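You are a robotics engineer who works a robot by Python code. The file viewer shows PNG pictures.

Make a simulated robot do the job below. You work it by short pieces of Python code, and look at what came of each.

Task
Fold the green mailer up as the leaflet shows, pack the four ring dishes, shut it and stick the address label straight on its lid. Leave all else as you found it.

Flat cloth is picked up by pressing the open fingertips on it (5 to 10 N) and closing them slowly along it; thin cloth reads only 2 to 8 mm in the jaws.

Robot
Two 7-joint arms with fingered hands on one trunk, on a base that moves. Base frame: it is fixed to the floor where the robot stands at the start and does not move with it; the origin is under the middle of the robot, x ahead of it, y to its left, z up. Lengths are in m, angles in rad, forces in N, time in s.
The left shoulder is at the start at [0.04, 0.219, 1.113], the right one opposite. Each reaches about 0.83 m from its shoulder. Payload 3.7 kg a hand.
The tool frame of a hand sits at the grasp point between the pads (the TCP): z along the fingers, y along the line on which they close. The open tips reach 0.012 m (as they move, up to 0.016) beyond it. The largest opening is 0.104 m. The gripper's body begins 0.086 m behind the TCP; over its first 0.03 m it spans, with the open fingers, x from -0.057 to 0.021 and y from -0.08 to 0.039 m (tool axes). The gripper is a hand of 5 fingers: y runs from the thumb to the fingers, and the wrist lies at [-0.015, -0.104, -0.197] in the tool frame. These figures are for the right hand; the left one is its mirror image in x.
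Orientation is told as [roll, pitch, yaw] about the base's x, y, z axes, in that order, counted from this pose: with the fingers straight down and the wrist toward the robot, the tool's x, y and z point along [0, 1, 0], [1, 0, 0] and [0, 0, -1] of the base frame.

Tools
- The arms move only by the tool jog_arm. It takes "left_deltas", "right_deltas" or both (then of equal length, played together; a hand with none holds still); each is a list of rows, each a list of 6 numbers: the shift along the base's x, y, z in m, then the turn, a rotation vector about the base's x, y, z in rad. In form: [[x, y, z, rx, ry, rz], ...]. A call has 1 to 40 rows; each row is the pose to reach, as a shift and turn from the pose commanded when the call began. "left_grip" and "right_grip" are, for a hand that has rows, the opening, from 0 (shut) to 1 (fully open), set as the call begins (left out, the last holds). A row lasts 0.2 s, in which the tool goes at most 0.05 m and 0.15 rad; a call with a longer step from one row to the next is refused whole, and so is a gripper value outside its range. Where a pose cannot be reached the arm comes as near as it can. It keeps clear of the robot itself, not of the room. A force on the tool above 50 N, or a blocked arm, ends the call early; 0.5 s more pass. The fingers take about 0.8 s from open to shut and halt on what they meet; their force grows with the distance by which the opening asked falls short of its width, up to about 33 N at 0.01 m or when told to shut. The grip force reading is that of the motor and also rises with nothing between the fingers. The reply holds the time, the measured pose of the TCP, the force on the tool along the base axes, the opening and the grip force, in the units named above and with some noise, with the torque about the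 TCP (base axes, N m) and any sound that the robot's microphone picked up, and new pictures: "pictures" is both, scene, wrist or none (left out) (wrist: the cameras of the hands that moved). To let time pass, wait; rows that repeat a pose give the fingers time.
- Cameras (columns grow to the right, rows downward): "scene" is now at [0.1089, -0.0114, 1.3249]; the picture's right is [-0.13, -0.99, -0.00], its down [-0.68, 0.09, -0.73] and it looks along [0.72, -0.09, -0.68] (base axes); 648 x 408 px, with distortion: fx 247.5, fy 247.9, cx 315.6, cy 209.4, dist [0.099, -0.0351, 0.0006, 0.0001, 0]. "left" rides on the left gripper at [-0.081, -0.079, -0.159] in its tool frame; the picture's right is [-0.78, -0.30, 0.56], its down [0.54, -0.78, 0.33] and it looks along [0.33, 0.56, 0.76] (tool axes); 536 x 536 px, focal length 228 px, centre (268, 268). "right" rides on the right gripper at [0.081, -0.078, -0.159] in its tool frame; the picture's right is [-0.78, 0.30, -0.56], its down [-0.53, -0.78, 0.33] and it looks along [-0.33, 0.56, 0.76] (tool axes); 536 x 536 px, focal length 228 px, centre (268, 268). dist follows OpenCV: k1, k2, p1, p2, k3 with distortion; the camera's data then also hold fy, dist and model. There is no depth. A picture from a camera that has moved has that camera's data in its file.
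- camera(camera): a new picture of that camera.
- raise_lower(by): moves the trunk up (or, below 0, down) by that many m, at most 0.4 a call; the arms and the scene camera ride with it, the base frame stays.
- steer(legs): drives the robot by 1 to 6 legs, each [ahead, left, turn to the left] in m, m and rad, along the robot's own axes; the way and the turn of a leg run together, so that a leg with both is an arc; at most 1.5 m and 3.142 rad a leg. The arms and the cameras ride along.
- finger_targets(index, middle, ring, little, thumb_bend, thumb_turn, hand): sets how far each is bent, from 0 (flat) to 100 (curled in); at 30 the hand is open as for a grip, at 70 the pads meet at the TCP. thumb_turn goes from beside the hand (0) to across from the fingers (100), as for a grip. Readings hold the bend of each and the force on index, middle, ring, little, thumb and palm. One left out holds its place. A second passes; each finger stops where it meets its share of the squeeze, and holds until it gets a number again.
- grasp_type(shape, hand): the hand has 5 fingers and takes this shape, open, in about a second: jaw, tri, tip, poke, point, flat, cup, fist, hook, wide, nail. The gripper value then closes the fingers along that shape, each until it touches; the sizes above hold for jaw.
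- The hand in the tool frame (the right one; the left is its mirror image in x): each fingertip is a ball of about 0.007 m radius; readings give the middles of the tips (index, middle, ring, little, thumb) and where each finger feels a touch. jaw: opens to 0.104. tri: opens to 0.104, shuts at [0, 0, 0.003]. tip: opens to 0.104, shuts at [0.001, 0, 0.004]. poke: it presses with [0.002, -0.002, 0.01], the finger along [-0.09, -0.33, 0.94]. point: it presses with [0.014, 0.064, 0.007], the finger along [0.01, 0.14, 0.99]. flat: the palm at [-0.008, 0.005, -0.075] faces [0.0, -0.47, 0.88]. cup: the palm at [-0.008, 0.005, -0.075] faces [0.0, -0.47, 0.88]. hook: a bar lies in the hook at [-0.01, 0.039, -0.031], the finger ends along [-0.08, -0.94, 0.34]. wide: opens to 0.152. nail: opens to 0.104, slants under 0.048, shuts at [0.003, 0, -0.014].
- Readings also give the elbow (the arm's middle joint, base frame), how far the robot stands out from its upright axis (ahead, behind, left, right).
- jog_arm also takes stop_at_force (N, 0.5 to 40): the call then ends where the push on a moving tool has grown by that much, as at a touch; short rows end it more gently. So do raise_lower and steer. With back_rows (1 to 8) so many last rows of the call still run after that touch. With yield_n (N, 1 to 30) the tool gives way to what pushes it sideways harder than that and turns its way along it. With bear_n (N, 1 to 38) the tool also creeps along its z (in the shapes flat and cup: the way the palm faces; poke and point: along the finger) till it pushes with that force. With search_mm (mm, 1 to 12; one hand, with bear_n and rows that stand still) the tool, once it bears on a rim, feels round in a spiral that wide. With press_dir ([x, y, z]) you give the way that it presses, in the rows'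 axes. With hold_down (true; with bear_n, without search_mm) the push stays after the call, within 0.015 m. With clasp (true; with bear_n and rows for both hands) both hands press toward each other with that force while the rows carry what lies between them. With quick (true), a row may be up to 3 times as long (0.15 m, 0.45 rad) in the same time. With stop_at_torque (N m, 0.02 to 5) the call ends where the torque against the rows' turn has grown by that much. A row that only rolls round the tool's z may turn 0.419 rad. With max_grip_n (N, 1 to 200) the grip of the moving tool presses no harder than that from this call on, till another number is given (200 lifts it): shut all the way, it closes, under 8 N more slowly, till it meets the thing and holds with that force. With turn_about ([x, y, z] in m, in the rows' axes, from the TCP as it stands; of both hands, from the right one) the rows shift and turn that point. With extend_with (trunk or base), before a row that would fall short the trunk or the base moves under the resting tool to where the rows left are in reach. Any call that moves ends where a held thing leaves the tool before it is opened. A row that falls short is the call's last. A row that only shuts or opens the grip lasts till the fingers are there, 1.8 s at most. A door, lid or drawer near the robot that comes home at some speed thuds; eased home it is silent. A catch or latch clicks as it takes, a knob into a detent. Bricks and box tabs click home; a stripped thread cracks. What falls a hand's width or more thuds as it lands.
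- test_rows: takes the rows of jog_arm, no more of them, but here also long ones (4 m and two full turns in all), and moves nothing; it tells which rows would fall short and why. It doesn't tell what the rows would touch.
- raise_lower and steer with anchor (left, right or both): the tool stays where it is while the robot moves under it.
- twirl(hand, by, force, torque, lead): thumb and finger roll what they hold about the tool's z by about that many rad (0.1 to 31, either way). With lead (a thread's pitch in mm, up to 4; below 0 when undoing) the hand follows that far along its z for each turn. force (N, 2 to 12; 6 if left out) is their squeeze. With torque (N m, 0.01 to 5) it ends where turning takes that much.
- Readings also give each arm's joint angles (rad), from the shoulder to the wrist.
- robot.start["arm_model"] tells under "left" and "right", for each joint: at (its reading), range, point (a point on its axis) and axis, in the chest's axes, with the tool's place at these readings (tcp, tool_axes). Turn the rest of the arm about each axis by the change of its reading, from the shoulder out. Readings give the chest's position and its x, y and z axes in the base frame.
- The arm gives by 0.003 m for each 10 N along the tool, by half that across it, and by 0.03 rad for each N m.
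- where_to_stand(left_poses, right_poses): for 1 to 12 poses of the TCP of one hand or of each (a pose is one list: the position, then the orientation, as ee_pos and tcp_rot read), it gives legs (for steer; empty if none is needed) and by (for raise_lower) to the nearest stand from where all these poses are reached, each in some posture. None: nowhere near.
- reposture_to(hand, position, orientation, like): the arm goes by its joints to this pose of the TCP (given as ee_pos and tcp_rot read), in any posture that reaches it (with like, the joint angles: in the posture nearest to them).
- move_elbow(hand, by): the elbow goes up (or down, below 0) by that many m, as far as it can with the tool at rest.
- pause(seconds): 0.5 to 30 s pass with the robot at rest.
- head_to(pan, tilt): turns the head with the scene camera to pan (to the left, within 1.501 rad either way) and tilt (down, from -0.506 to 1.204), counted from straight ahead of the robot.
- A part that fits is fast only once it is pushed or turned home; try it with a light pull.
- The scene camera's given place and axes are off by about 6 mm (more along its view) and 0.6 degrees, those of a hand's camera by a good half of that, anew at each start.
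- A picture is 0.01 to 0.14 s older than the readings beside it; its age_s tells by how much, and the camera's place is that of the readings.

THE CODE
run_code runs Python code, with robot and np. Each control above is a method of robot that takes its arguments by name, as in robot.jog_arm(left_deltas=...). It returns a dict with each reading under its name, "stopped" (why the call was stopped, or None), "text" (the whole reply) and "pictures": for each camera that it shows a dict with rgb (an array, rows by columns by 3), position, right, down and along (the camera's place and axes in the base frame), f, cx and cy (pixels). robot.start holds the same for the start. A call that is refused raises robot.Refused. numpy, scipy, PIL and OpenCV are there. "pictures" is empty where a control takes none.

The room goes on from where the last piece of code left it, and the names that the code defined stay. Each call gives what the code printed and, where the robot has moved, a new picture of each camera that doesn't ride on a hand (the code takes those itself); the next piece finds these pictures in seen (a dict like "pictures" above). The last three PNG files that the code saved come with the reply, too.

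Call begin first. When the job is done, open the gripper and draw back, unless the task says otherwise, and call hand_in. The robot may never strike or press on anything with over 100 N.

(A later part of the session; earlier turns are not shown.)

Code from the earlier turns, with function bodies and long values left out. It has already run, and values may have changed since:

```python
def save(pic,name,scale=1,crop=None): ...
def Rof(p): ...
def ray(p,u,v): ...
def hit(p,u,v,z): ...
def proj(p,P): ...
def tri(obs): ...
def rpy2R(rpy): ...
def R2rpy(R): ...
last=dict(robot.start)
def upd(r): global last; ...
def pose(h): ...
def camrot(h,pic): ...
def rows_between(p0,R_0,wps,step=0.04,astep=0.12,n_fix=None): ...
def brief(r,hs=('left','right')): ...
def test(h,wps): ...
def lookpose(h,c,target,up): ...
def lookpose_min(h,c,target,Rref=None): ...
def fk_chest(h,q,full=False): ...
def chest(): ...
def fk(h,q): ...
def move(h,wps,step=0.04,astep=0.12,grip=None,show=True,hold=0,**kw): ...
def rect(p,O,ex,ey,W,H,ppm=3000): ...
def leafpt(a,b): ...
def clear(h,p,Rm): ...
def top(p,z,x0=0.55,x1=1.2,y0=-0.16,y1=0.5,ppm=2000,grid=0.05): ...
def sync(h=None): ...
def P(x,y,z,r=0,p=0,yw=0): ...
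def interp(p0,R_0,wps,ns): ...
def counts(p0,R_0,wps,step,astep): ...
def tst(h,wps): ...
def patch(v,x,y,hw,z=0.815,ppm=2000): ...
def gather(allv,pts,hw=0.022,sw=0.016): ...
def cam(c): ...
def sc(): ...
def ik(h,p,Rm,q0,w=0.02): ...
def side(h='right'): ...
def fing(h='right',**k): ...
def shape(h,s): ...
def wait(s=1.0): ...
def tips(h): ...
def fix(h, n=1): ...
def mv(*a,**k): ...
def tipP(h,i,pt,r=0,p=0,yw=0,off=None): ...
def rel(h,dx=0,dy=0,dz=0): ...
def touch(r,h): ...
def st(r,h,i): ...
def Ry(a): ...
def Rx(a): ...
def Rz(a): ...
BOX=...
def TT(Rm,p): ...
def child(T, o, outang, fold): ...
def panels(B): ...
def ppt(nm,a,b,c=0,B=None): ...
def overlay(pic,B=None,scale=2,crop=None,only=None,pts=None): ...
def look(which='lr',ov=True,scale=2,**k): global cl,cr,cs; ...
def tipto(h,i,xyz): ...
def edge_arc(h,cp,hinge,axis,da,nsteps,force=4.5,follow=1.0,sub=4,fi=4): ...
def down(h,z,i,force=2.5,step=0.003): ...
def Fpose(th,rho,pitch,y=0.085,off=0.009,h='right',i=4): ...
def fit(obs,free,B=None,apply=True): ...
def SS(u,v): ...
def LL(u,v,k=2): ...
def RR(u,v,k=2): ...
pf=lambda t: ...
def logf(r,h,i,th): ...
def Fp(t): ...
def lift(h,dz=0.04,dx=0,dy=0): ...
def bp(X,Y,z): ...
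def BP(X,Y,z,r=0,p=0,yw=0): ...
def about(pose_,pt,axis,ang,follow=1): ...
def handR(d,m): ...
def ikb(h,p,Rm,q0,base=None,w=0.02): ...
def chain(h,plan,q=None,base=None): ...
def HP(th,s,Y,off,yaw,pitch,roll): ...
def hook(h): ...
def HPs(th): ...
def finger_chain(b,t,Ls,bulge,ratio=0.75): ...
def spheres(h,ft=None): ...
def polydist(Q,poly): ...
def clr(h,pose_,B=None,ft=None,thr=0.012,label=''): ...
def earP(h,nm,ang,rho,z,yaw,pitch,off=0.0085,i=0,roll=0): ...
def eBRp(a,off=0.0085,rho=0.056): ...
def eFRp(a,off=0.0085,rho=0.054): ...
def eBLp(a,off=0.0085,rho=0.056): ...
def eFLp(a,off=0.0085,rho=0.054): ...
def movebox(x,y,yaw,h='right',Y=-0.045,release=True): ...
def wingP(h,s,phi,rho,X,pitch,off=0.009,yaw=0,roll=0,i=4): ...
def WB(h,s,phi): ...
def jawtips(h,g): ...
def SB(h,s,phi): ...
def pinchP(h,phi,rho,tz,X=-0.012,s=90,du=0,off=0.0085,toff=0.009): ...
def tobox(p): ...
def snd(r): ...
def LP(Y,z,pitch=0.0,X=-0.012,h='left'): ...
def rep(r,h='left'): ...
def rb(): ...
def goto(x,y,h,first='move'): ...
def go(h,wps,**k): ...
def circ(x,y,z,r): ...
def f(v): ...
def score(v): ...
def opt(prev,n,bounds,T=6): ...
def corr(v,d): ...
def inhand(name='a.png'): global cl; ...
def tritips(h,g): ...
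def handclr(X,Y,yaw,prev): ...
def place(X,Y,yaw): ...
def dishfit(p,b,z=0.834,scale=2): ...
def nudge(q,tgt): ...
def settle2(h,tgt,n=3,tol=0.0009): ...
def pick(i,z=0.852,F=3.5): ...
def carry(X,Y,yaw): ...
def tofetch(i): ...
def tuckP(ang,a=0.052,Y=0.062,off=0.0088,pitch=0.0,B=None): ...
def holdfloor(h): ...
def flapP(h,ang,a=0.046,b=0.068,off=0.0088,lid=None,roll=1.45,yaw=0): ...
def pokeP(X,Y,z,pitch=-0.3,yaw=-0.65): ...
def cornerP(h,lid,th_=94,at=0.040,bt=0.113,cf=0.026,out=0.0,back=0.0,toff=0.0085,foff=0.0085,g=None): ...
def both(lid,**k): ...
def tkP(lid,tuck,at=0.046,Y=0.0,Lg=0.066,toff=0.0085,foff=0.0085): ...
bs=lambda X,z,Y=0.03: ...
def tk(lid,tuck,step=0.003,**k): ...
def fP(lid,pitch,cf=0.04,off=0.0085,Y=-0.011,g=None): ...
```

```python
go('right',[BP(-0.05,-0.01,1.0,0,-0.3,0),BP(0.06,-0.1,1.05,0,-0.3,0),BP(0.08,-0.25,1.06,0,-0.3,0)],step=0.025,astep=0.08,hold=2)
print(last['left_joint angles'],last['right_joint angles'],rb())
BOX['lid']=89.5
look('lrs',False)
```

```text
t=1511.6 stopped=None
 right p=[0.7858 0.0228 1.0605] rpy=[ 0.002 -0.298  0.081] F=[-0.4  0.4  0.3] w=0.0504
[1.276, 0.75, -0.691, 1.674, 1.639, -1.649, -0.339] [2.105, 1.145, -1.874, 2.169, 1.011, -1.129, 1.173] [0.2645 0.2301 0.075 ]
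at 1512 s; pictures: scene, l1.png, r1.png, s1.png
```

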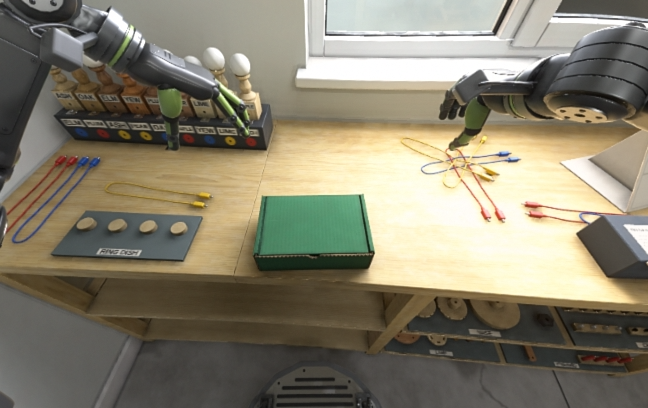

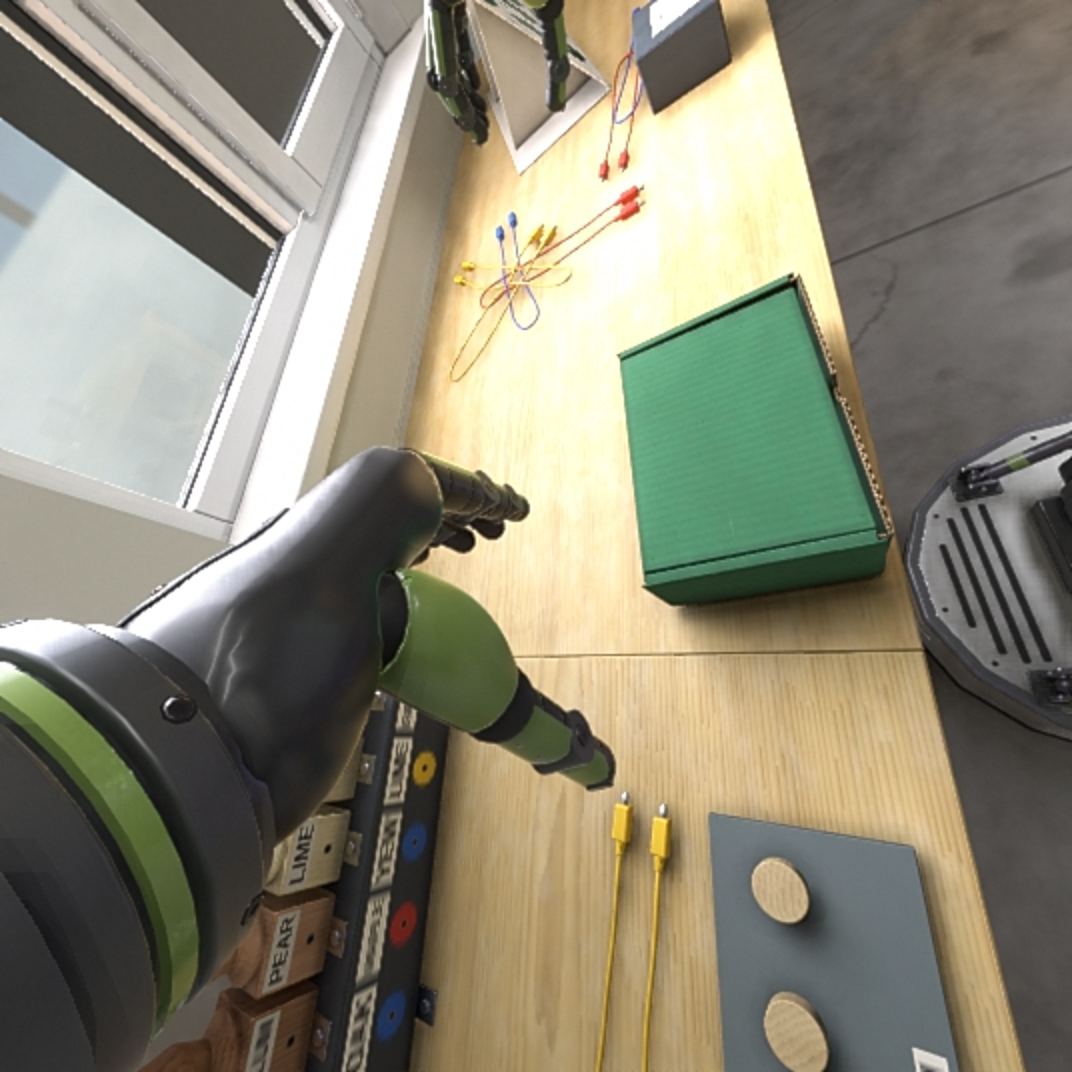

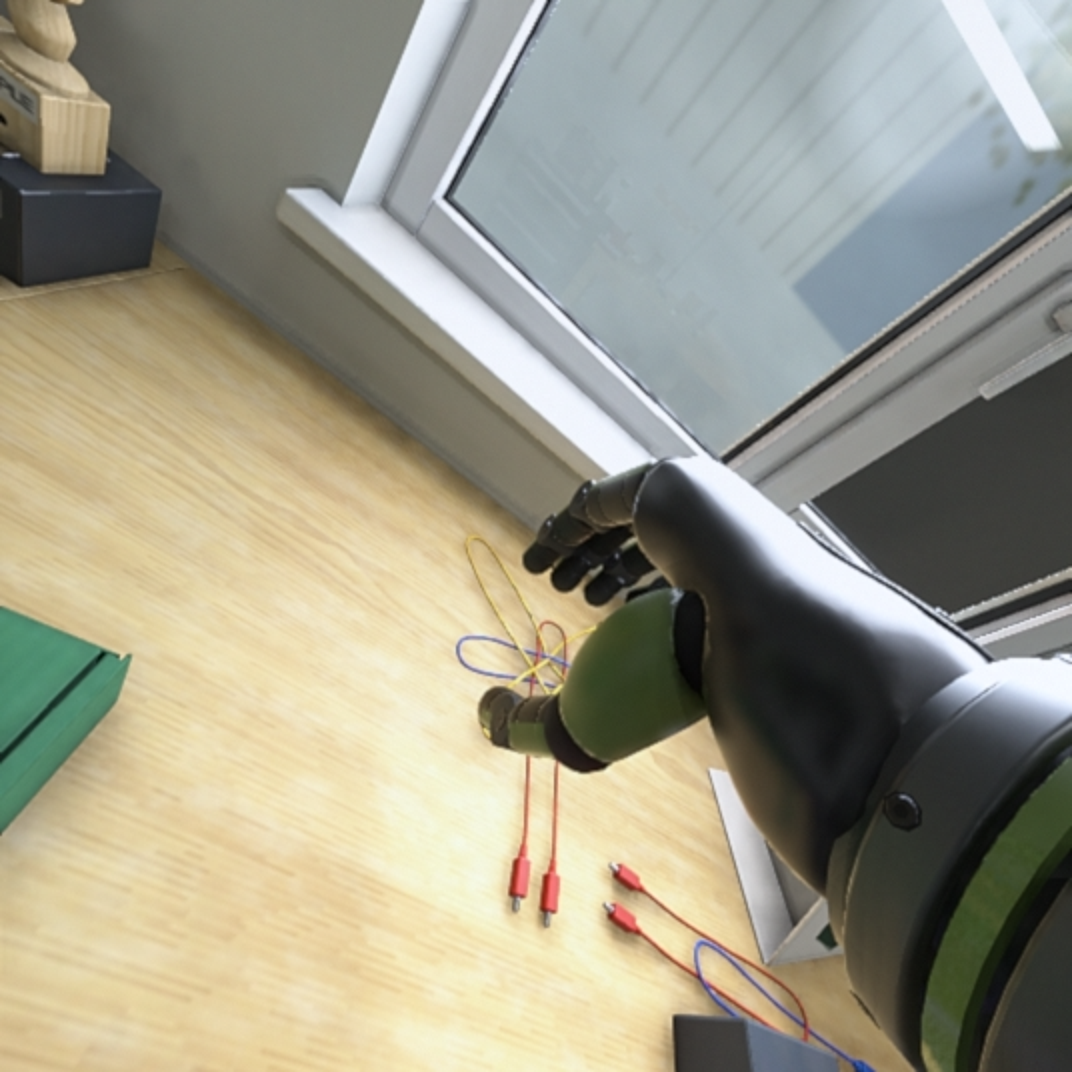

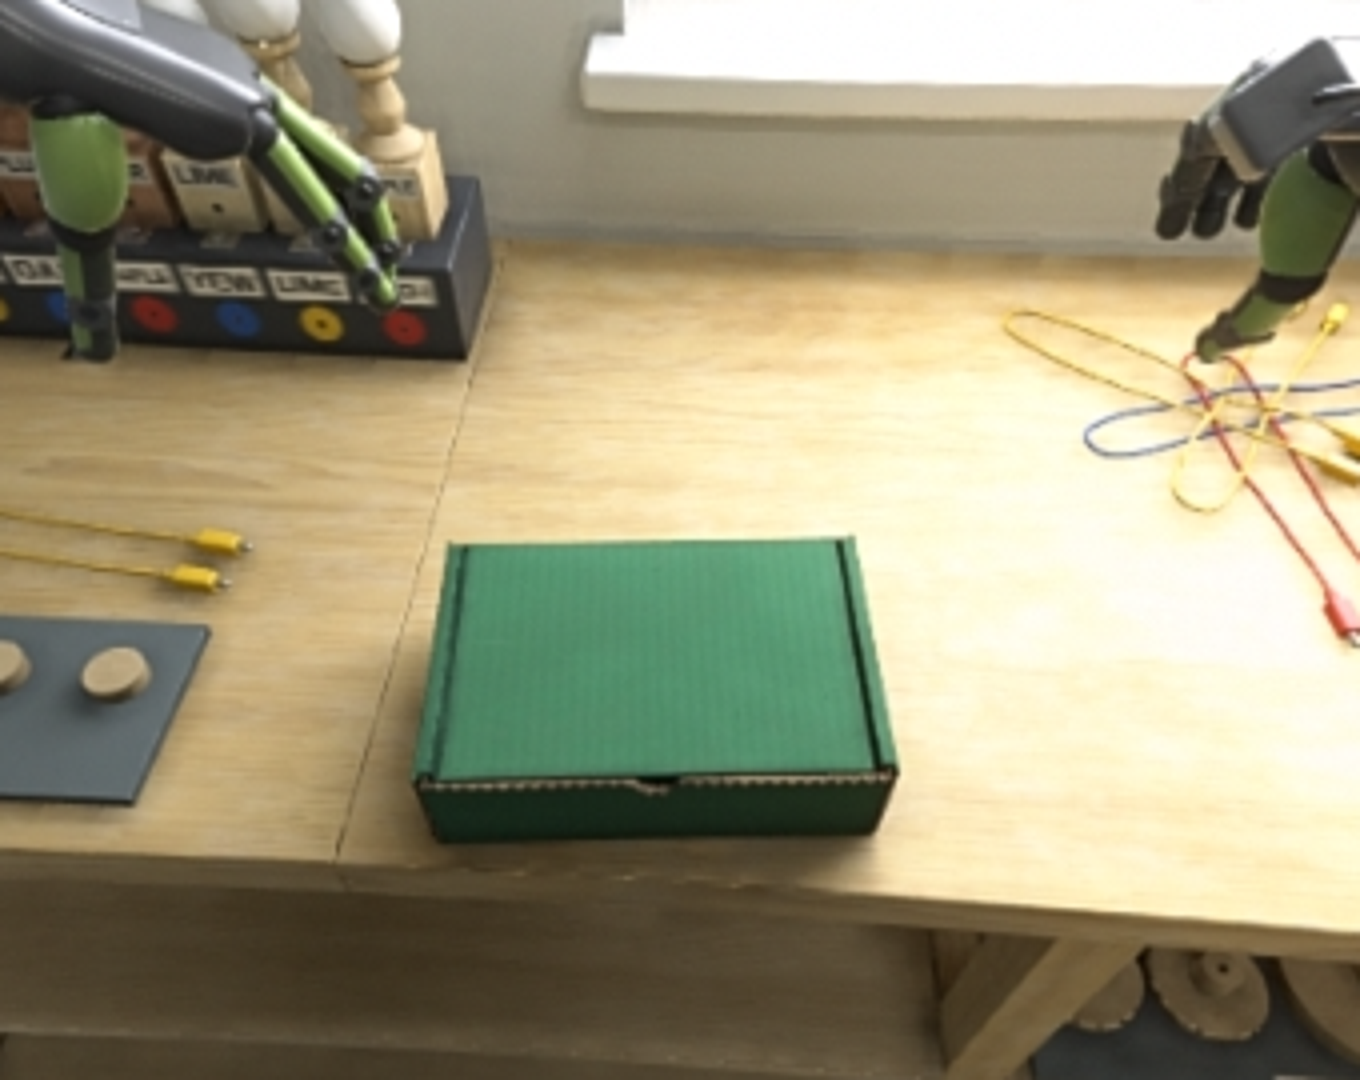

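```python
fit([SS(415,779)+('sL',0.074,0.077),SS(899,768)+('sR',0.074,-0.077),SS(448,544)+('sL',0.074,-0.077),SS(855,535)+('sR',0.074,0.077)],['x','y','yaw'],apply=True) if False else None
cs=cam('scene')
fit([SS(415,779)+('sL',0.074,0.077),SS(899,768)+('sR',0.074,-0.077),SS(448,544)+('sL',0.074,-0.077),SS(855,535)+('sR',0.074,0.077)],['x','y','yaw'])
goto(0.05,0.21,0.0,first='move')
goto(0.05,-0.17,0.0)
print(pose('left')[0],pose('right')[0])
```

```text
{'x': np.float64(0.6818), 'y': np.float64(0.2668), 'yaw': np.float64(0.094)} res [ 0.2  0.3 -0.2  0.2  0.6 -0.4 -0.6 -0.1]
[ 0.0553  0.2143 -0.002 ] None
[ 0.0483 -0.1689 -0.009 ] None
[0.528  0.0072 1.0607] [ 0.5489 -0.4202  1.0606]
at 1517 s; pictures: scene
```

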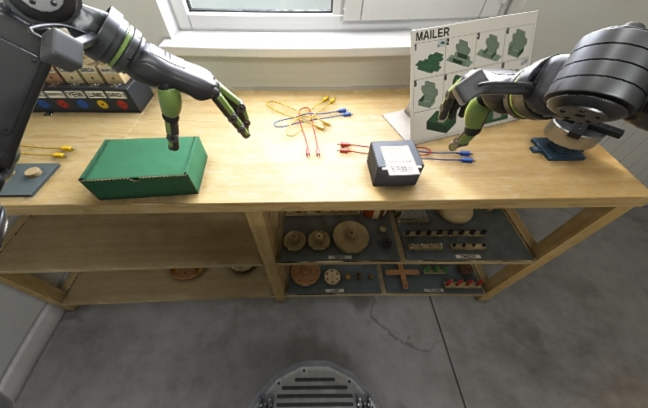

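```python
tst('right',[P(0.58,-0.45,1.03,0,-0.8,0)])
tst('right',[P(0.58,-0.45,1.03,0,-0.8,0),P(0.55,-0.42,0.95,0,-1.4,0)])
tst('right',[P(0.58,-0.45,1.03,0,-0.8,0),P(0.55,-0.42,0.95,0,-1.4,0),P(0.62,-0.40,0.887,0,-1.5,0)])
go('right',[P(0.70,-0.68,1.04,0,-0.7,0)],step=0.03,astep=0.1,hold=2)
print(last['right_joint angles'])
look('r',False);cs=cam('scene');save(cs,'s1.png',5,(340,0,560,200))
```

```text
every row is in reach
every row is in reach
every row is in reach
t=1520.9 stopped=None
 right p=[ 0.6998 -0.679   1.0392] rpy=[ 0.006 -0.699 -0.004] F=[-0.2  0.1  0.7] w=0.0504
[2.058, 1.199, -2.286, 1.309, 1.274, -0.03, 0.539]
at 1521 s; pictures: scene, r1.png, s1.png
```

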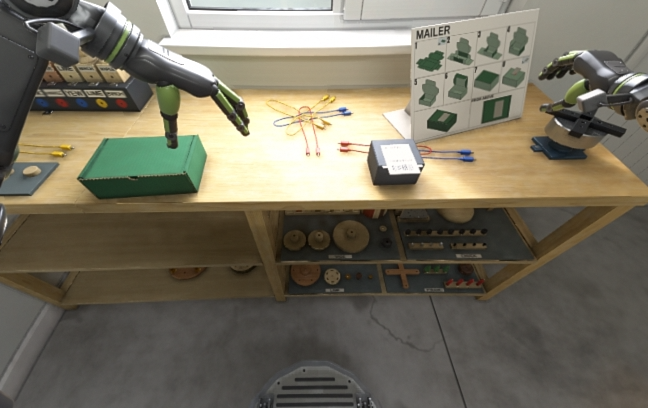

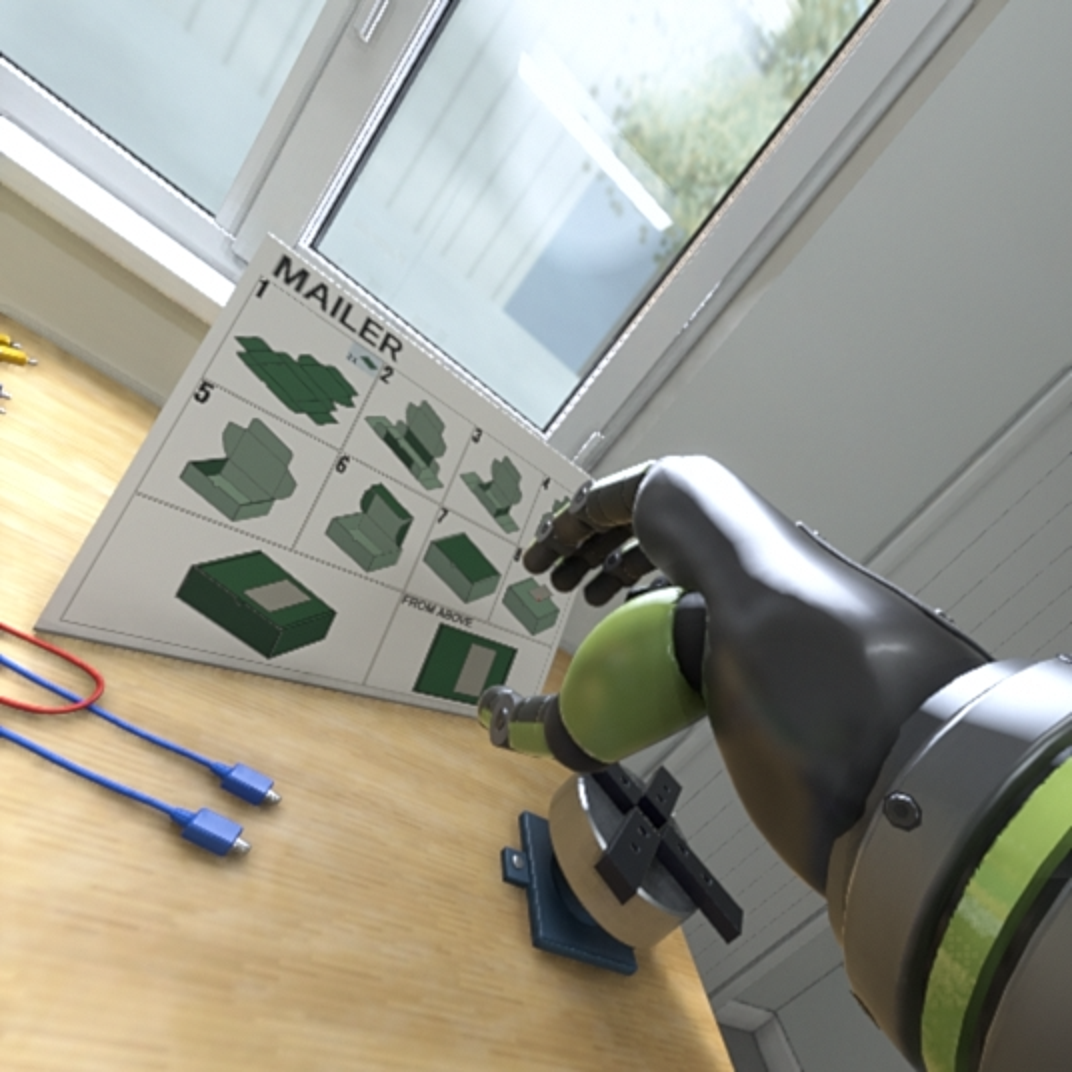

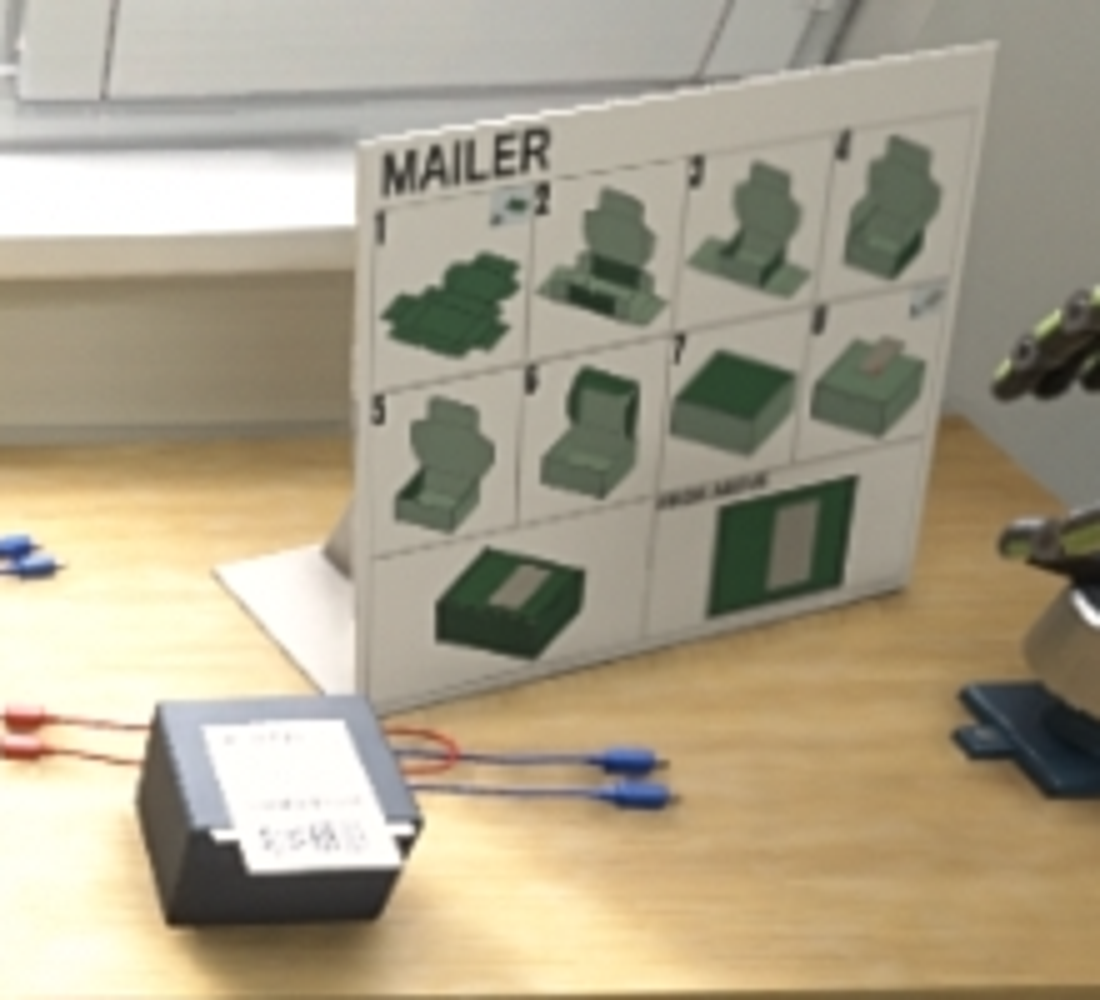

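```python
import cv2
src=np.float32([(718,507),(855,474),(843,583),(708,620)]);dst=np.float32([(0.077,0.119),(0.077,-0.119),(-0.077,-0.119),(-0.077,0.119)])
H=cv2.getPerspectiveTransform(src,dst)
q=cv2.perspectiveTransform(np.float32([[(776,505),(820,494),(810,585),(766,595)]]),H)[0];print(np.round(q,4),q.mean(0))
go('right',[P(0.58,-0.45,1.03,0,-0.5,0),P(0.56,-0.43,0.99,0,-1.0,0)],rg=0.5,step=0.03,astep=0.1,hold=2)
print(last['right_joint angles'])
look('r',False);cA=cr
go('right',[P(0.55,-0.41,0.92,0,-1.45,0)],step=0.02,astep=0.08,hold=2)
print(last['right_joint angles'])
cB=cam('right');save(cB,'l1.png',2)
```

```text
[[ 0.0603  0.0186]
 [ 0.0606 -0.0585]
 [-0.0667 -0.0576]
 [-0.0638  0.0208]] [-0.0024 -0.0192]
t=1525.0 stopped=None
 right p=[ 0.5596 -0.4304  0.9906] rpy=[ 0.005 -0.999 -0.006] F=[0.4 0.6 0.7] w=0.0505
[1.353, 1.26, -1.827, 2.307, -0.593, -1.152, 1.929]
t=1526.7 stopped=None
 right p=[ 0.55   -0.4101  0.9204] rpy=[ 0.02  -1.453 -0.02 ] F=[-0.1  0.4  0.1] w=0.0505
[1.016, 0.96, -1.941, 1.901, -1.306, -1.616, 2.265]
at 1527 s; pictures: scene, r1.png, l1.png
```

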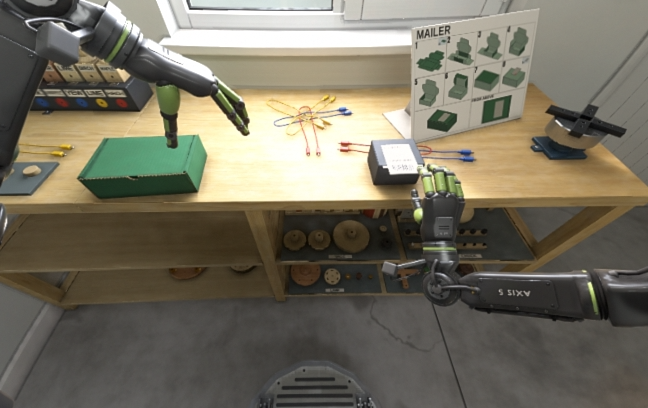

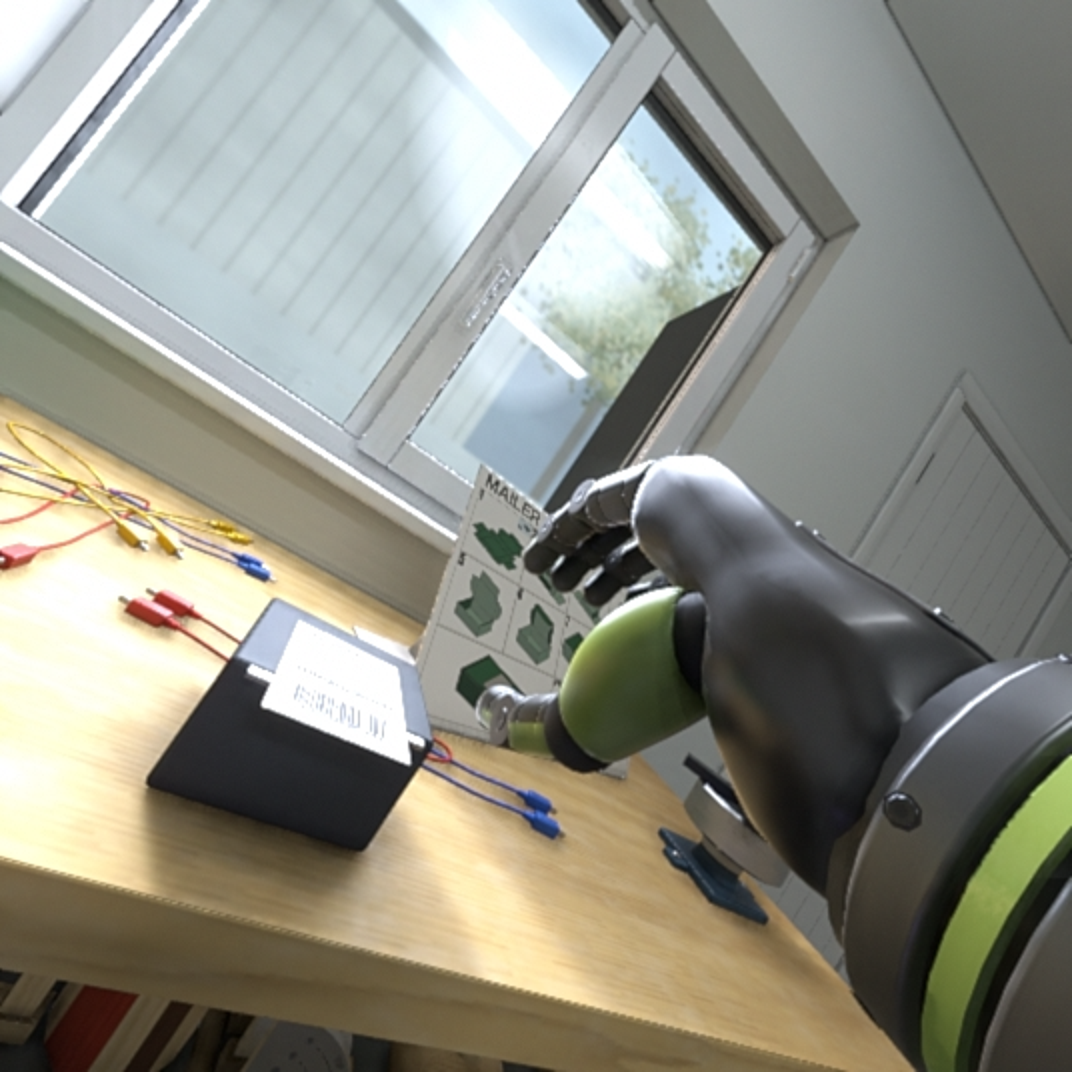

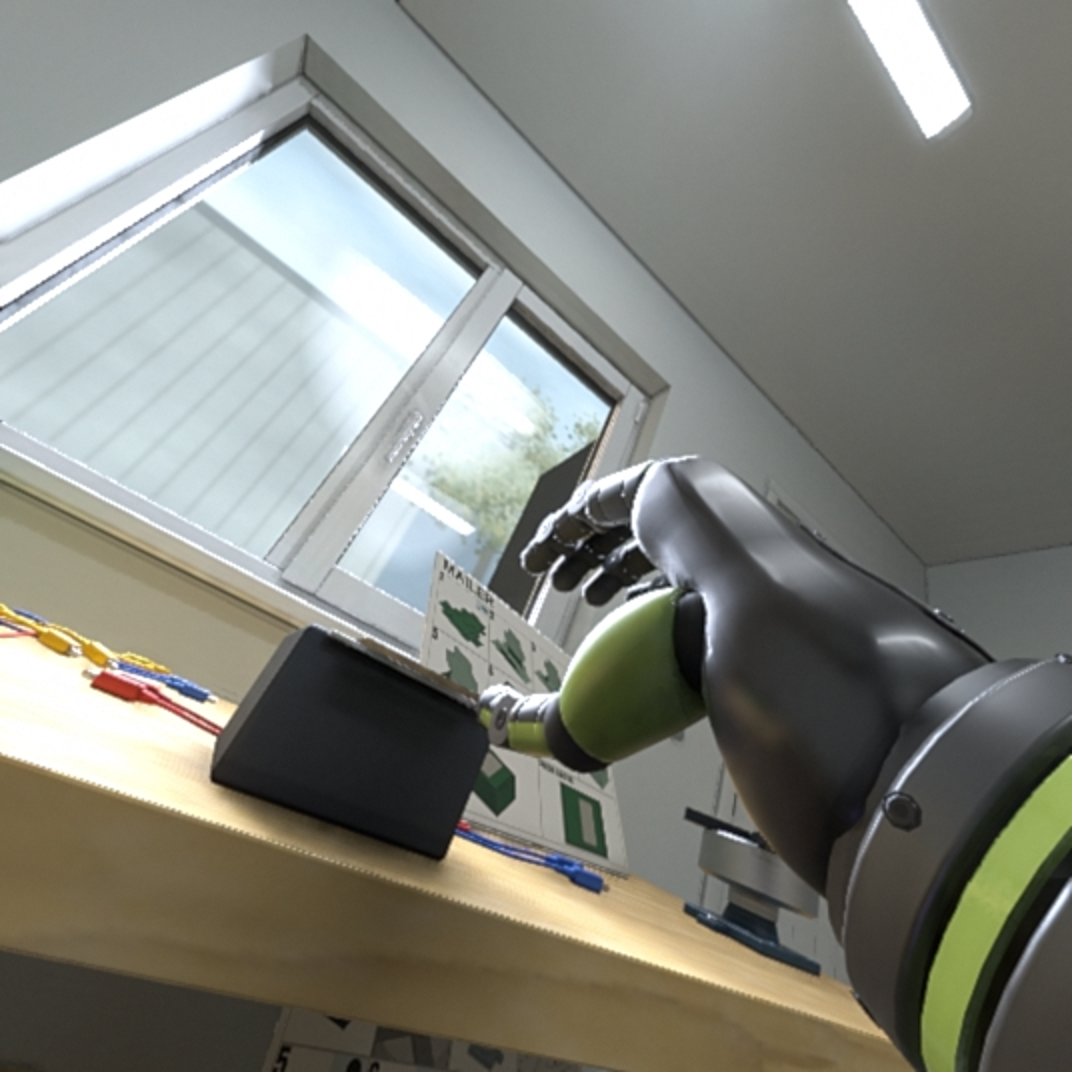

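```python
save(cA,'l1.png',6,(60,280,240,440));save(cB,'r1.png',6,(90,290,270,440))
cs=cam('scene');save(cs,'s1.png',10,(355,125,455,200))
```

```text
at 1527 s; pictures: l1.png, r1.png, s1.png
```

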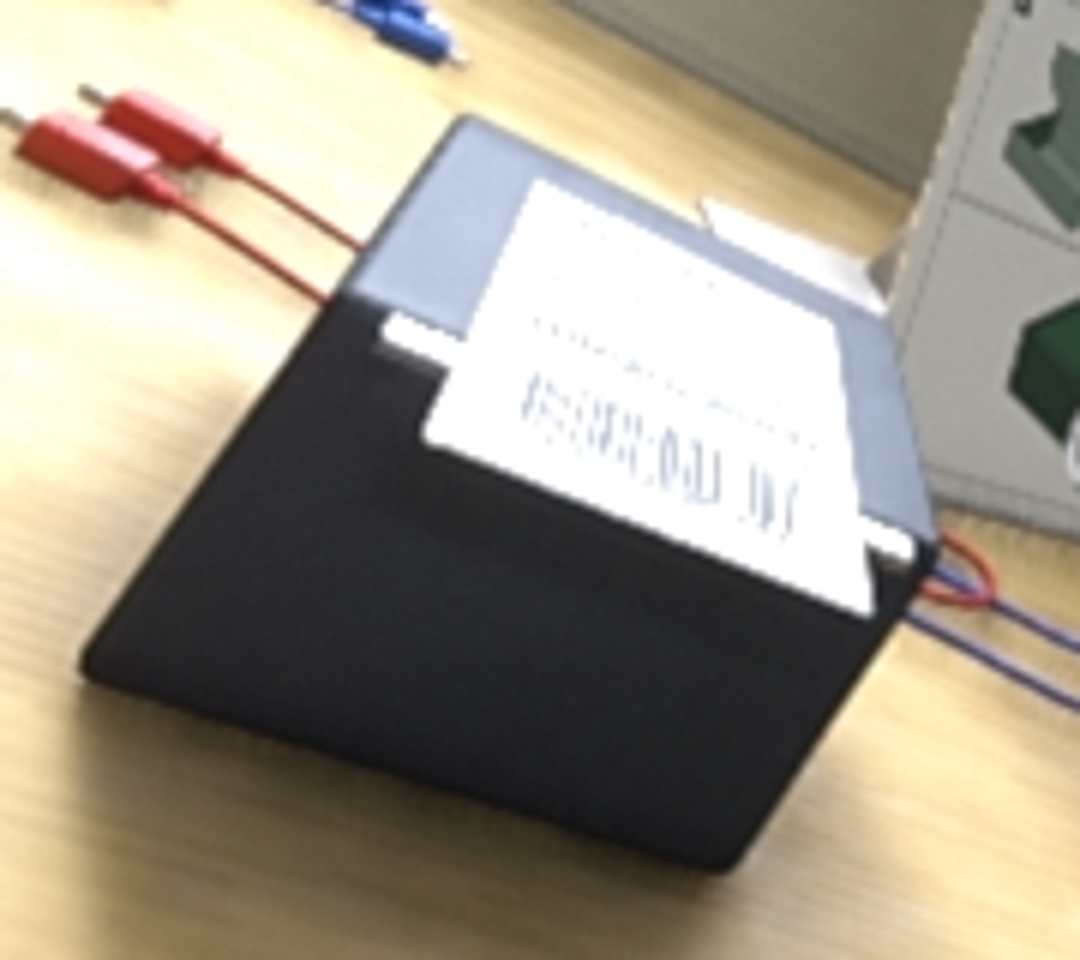

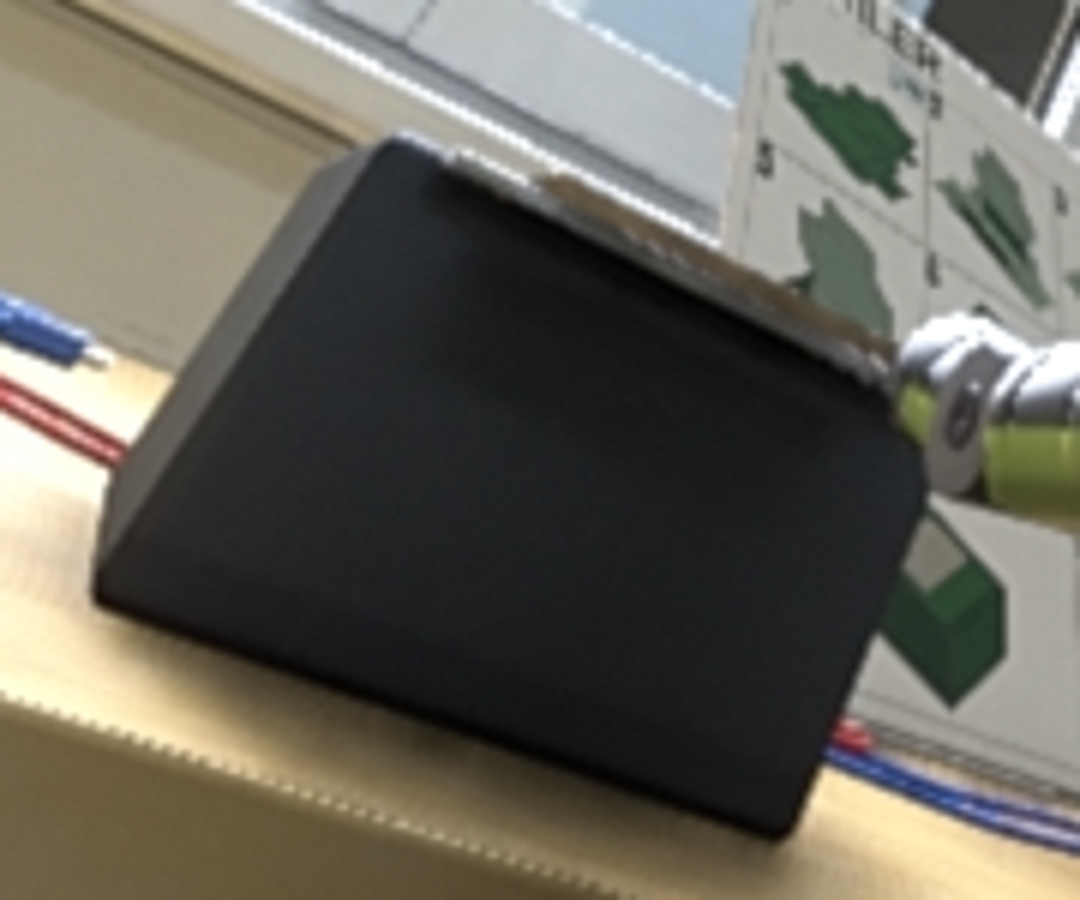

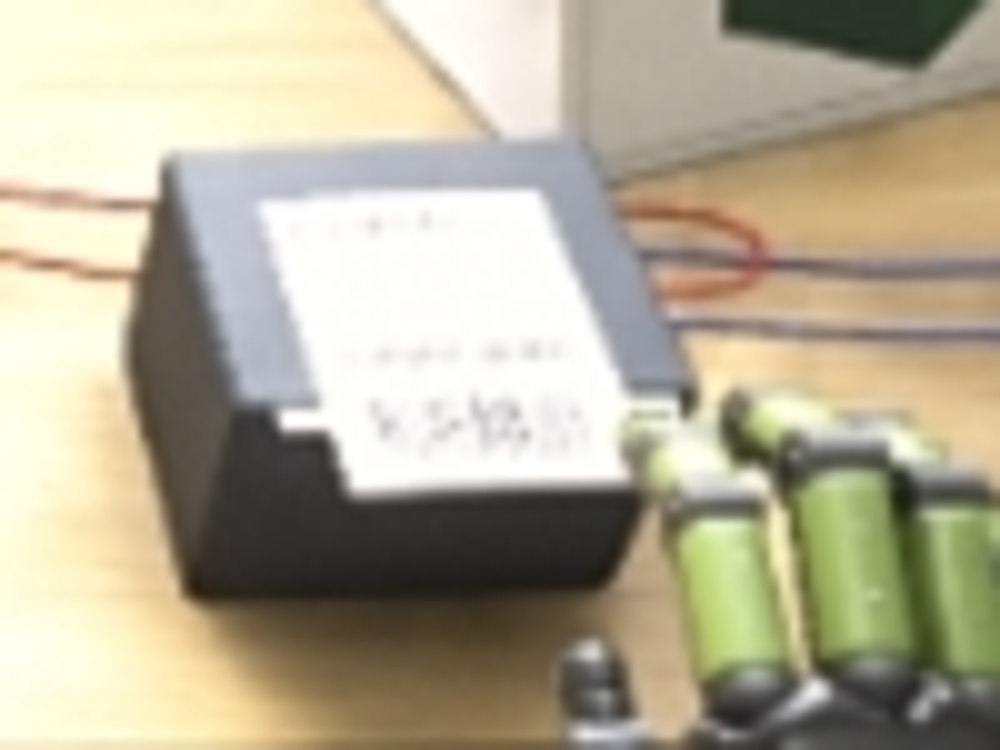

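```python
A_=lambda u,v:(cA,60+u/6-0.5,280+v/6-0.5);B_=lambda u,v:(cB,90+u/6-0.5,290+v/6-0.5);S_=lambda u,v:(cs,355+u/10-0.5,125+v/10-0.5)
print('NL',tri([A_(421,438),B_(535,172)]),tri([A_(421,438),B_(535,172),S_(350,498)]))
print('barL',tri([A_(378,343),B_(440,160)]),tri([A_(378,343),B_(440,160),S_(280,432)]))
print('disp bottom L',tri([A_(80,678),B_(92,603),S_(190,600)]))
print('disp bottom R',tri([A_(735,875),B_(785,840),S_(612,590)]))
print('FL',tri([A_(535,178),S_(257,202)]),'FR',tri([A_(833,322),S_(540,190)]))
for z in (0.885,0.887,0.889):
    print(z,[np.round(hit(*A_(*q),z),4) for q in ((421,438),(875,618),(833,322),(535,178),(385,335),(910,562))])
print(cA['position'],cB['position'])
```

```text
NL (array([ 0.606 , -0.3593,  0.8957]), [0.0019, 0.0019]) (array([ 0.6023, -0.3589,  0.8957]), [0.0025, 0.002, 0.0013])
barL (array([ 0.6294, -0.3479,  0.894 ]), [0.0009, 0.0009]) (array([ 0.6277, -0.3474,  0.8939]), [0.0016, 0.0006, 0.0012])
disp bottom L (array([ 0.6364, -0.3398,  0.8232]), [0.0011, 0.0007, 0.0016])
disp bottom R (array([ 0.6371, -0.4541,  0.8252]), [0.0019, 0.0011, 0.0013])
FL (array([ 0.715 , -0.3555,  0.8975]), [0.0013, 0.0013]) FR (array([ 0.7134, -0.43  ,  0.9   ]), [0.0007, 0.0007])
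0.885 [array([ 0.6252, -0.3624,  0.885 ]), array([ 0.6293, -0.447 ,  0.885 ]), array([ 0.7575, -0.4419,  0.885 ]), array([ 0.7531, -0.3576,  0.885 ]), array([ 0.651 , -0.3491,  0.885 ]), array([ 0.6539, -0.4568,  0.885 ])]
0.887 [array([ 0.6215, -0.3621,  0.887 ]), array([ 0.6255, -0.4455,  0.887 ]), array([ 0.7518, -0.4405,  0.887 ]), array([ 0.7474, -0.3574,  0.887 ]), array([ 0.6469, -0.3491,  0.887 ]), array([ 0.6497, -0.4551,  0.887 ])]
0.889 [array([ 0.6178, -0.3619,  0.889 ]), array([ 0.6218, -0.4439,  0.889 ]), array([ 0.746, -0.439,  0.889]), array([ 0.7417, -0.3573,  0.889 ]), array([ 0.6428, -0.3491,  0.889 ]), array([ 0.6456, -0.4534,  0.889 ])]
[ 0.3882 -0.3473  1.013 ] [ 0.3878 -0.3271  0.8658]
at 1527 s; pictures: none, as the robot has not moved
```

```python
wp=[P(0.62,-0.1,1.02,0,-0.4,-1.4),P(0.69,-0.255,0.91,0,-0.7,-1.57)]
tst('left',wp)
go('left',wp,lg=0.1,step=0.025,astep=0.08,hold=2)
print(last['left_joint angles'])
cC=cam('left');save(cC,'l1.png',2)
```

```text
left hand would fall short: row 8 (row 8: the arm is stretched; short by 0.036 m and 0.07 rad; no clear posture reaches the last pose from here; it does with the base 0.1 m ahead and 0.0 to the left; it does with the tool turned by [0.367, -0.279, 0.244] rad about the base axes; with extend_with the robot looks for a place from which the rows are in reach)
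Traceback (most recent call last):
  File "code188", line 3, in <module>
    go('left',wp,lg=0.1,step=0.025,astep=0.08,hold=2)
    ~~^^^^^^^^^^^^^^^^^^^^^^^^^^^^^^^^^^^^^^^^^^^^^^^
  File "code116", line 6, in go
    if not t.startswith('every row'): raise RuntimeError(t)
                                      ^^^^^^^^^^^^^^^^^^^^^
RuntimeError: left hand would fall short: row 8 (row 8: the arm is stretched; short by 0.036 m and 0.07 rad; no clear posture reaches the last pose from here; it does with the base 0.1 m ahead and 0.0 to the left; it does with the tool turned by [0.367, -0.279, 0.244] rad about the base axes; with extend_with the robot looks for a place from which the rows are in reach)
at 1527 s; pictures: scene
```

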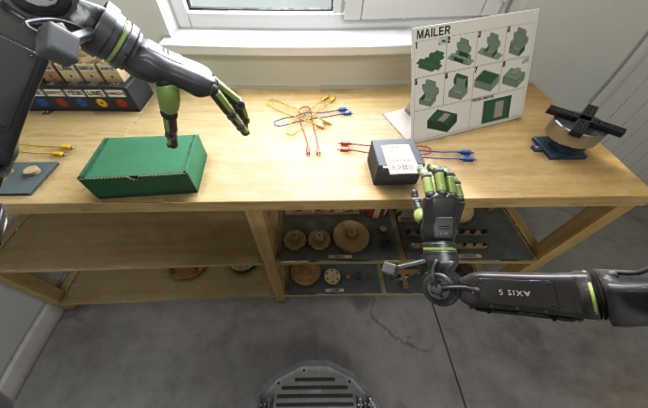

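```python
am=robot.start['arm_model']['right']
print(am.keys() if isinstance(am,dict) else type(am))
try: print([j['range'] for j in am['joints']])
except Exception as e: print(am)
r=upd(robot.raise_lower(by=-0.10,anchor='both'));sync();print(r['stopped'],pose('left')[0],pose('right')[0],last['left_joint angles'],last['right_joint angles'])
wp=[P(0.60,-0.1,1.02,0,-0.4,-1.3),P(0.675,-0.26,0.92,0,-0.7,-1.3)]
tst('left',wp)
```

```text
dict_keys(['at', 'range', 'point', 'axis', 'slides', 'tcp', 'tool_axes'])
{'at': [1.37951, 0.90757, -0.7463, 2.14379, -1.93156, 1.90363, -2.17381], 'range': [[-1.15192, 2.96706], [-0.40143, 2.56563], [-2.56563, 2.56563], [0.03491, 2.51327], [-2.86234, 2.86234], [-2.00713, 2.00713], [-3.00197, 3.00197]], 'point': [[0.038, -0.1502, 0.0007], [0.038, -0.2187, 0.0007], [0.0955, -0.2937, -0.0103], [0.243, -0.4604, -0.0236], [0.2819, -0.3961, 0.0359], [0.3277, -0.2411, 0.1522], [0.3609, -0.2411, 0.1083]], 'axis': [[0.0, -1.0, 0.0004], [-0.1884, -0.0004, -0.9821], [0.6046, -0.7881, -0.1157], [-0.4403, -0.4517, 0.7759], [0.23, 0.7786, 0.5838], [-0.6565, 0.567, -0.4975], [0.6038, -0.0003, -0.7971]], 'slides': [False, False, False, False, False, False, False], 'tcp': [0.4327, -0.2262, -0.0448], 'tool_axes': [[0.0001, 1.0, -0.0004], [1.0, -0.0001, 0.0025], [0.0025, -0.0004, -1.0]]}
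None [0.5295 0.0085 1.0627] [ 0.55   -0.4103  0.9208] [1.548, 0.646, -0.688, 1.471, 1.7, -1.824, -0.295] [1.21, 1.107, -1.892, 2.169, -1.164, -1.484, 2.117]
every row is in reach
at 1529 s; pictures: scene
```

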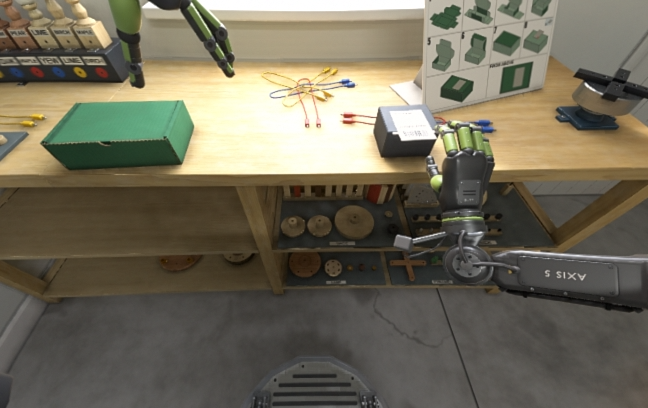

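```python
go('left',wp,lg=0.1,step=0.025,astep=0.08,hold=2)
print(last['left_joint angles'])
cC=cam('left');save(cC,'l1.png',2)
u,v=proj(cC,np.array([0.65,-0.39,0.89]))[0];u,v=int(u),int(v);crC=(u-90,v-80,u+90,v+80);print(crC);save(cC,'r1.png',6,crC)
```

```text
t=1533.3 stopped=None
 left p=[ 0.6746 -0.2611  0.9189] rpy=[-0.003 -0.695 -1.293] F=[-0.7  0.5 -1.2] w=0.0109
[1.126, 0.079, -0.588, 0.998, 1.6, -1.011, -0.913]
(240, 170, 420, 330)
at 1533 s; pictures: scene, l1.png, r1.png
```

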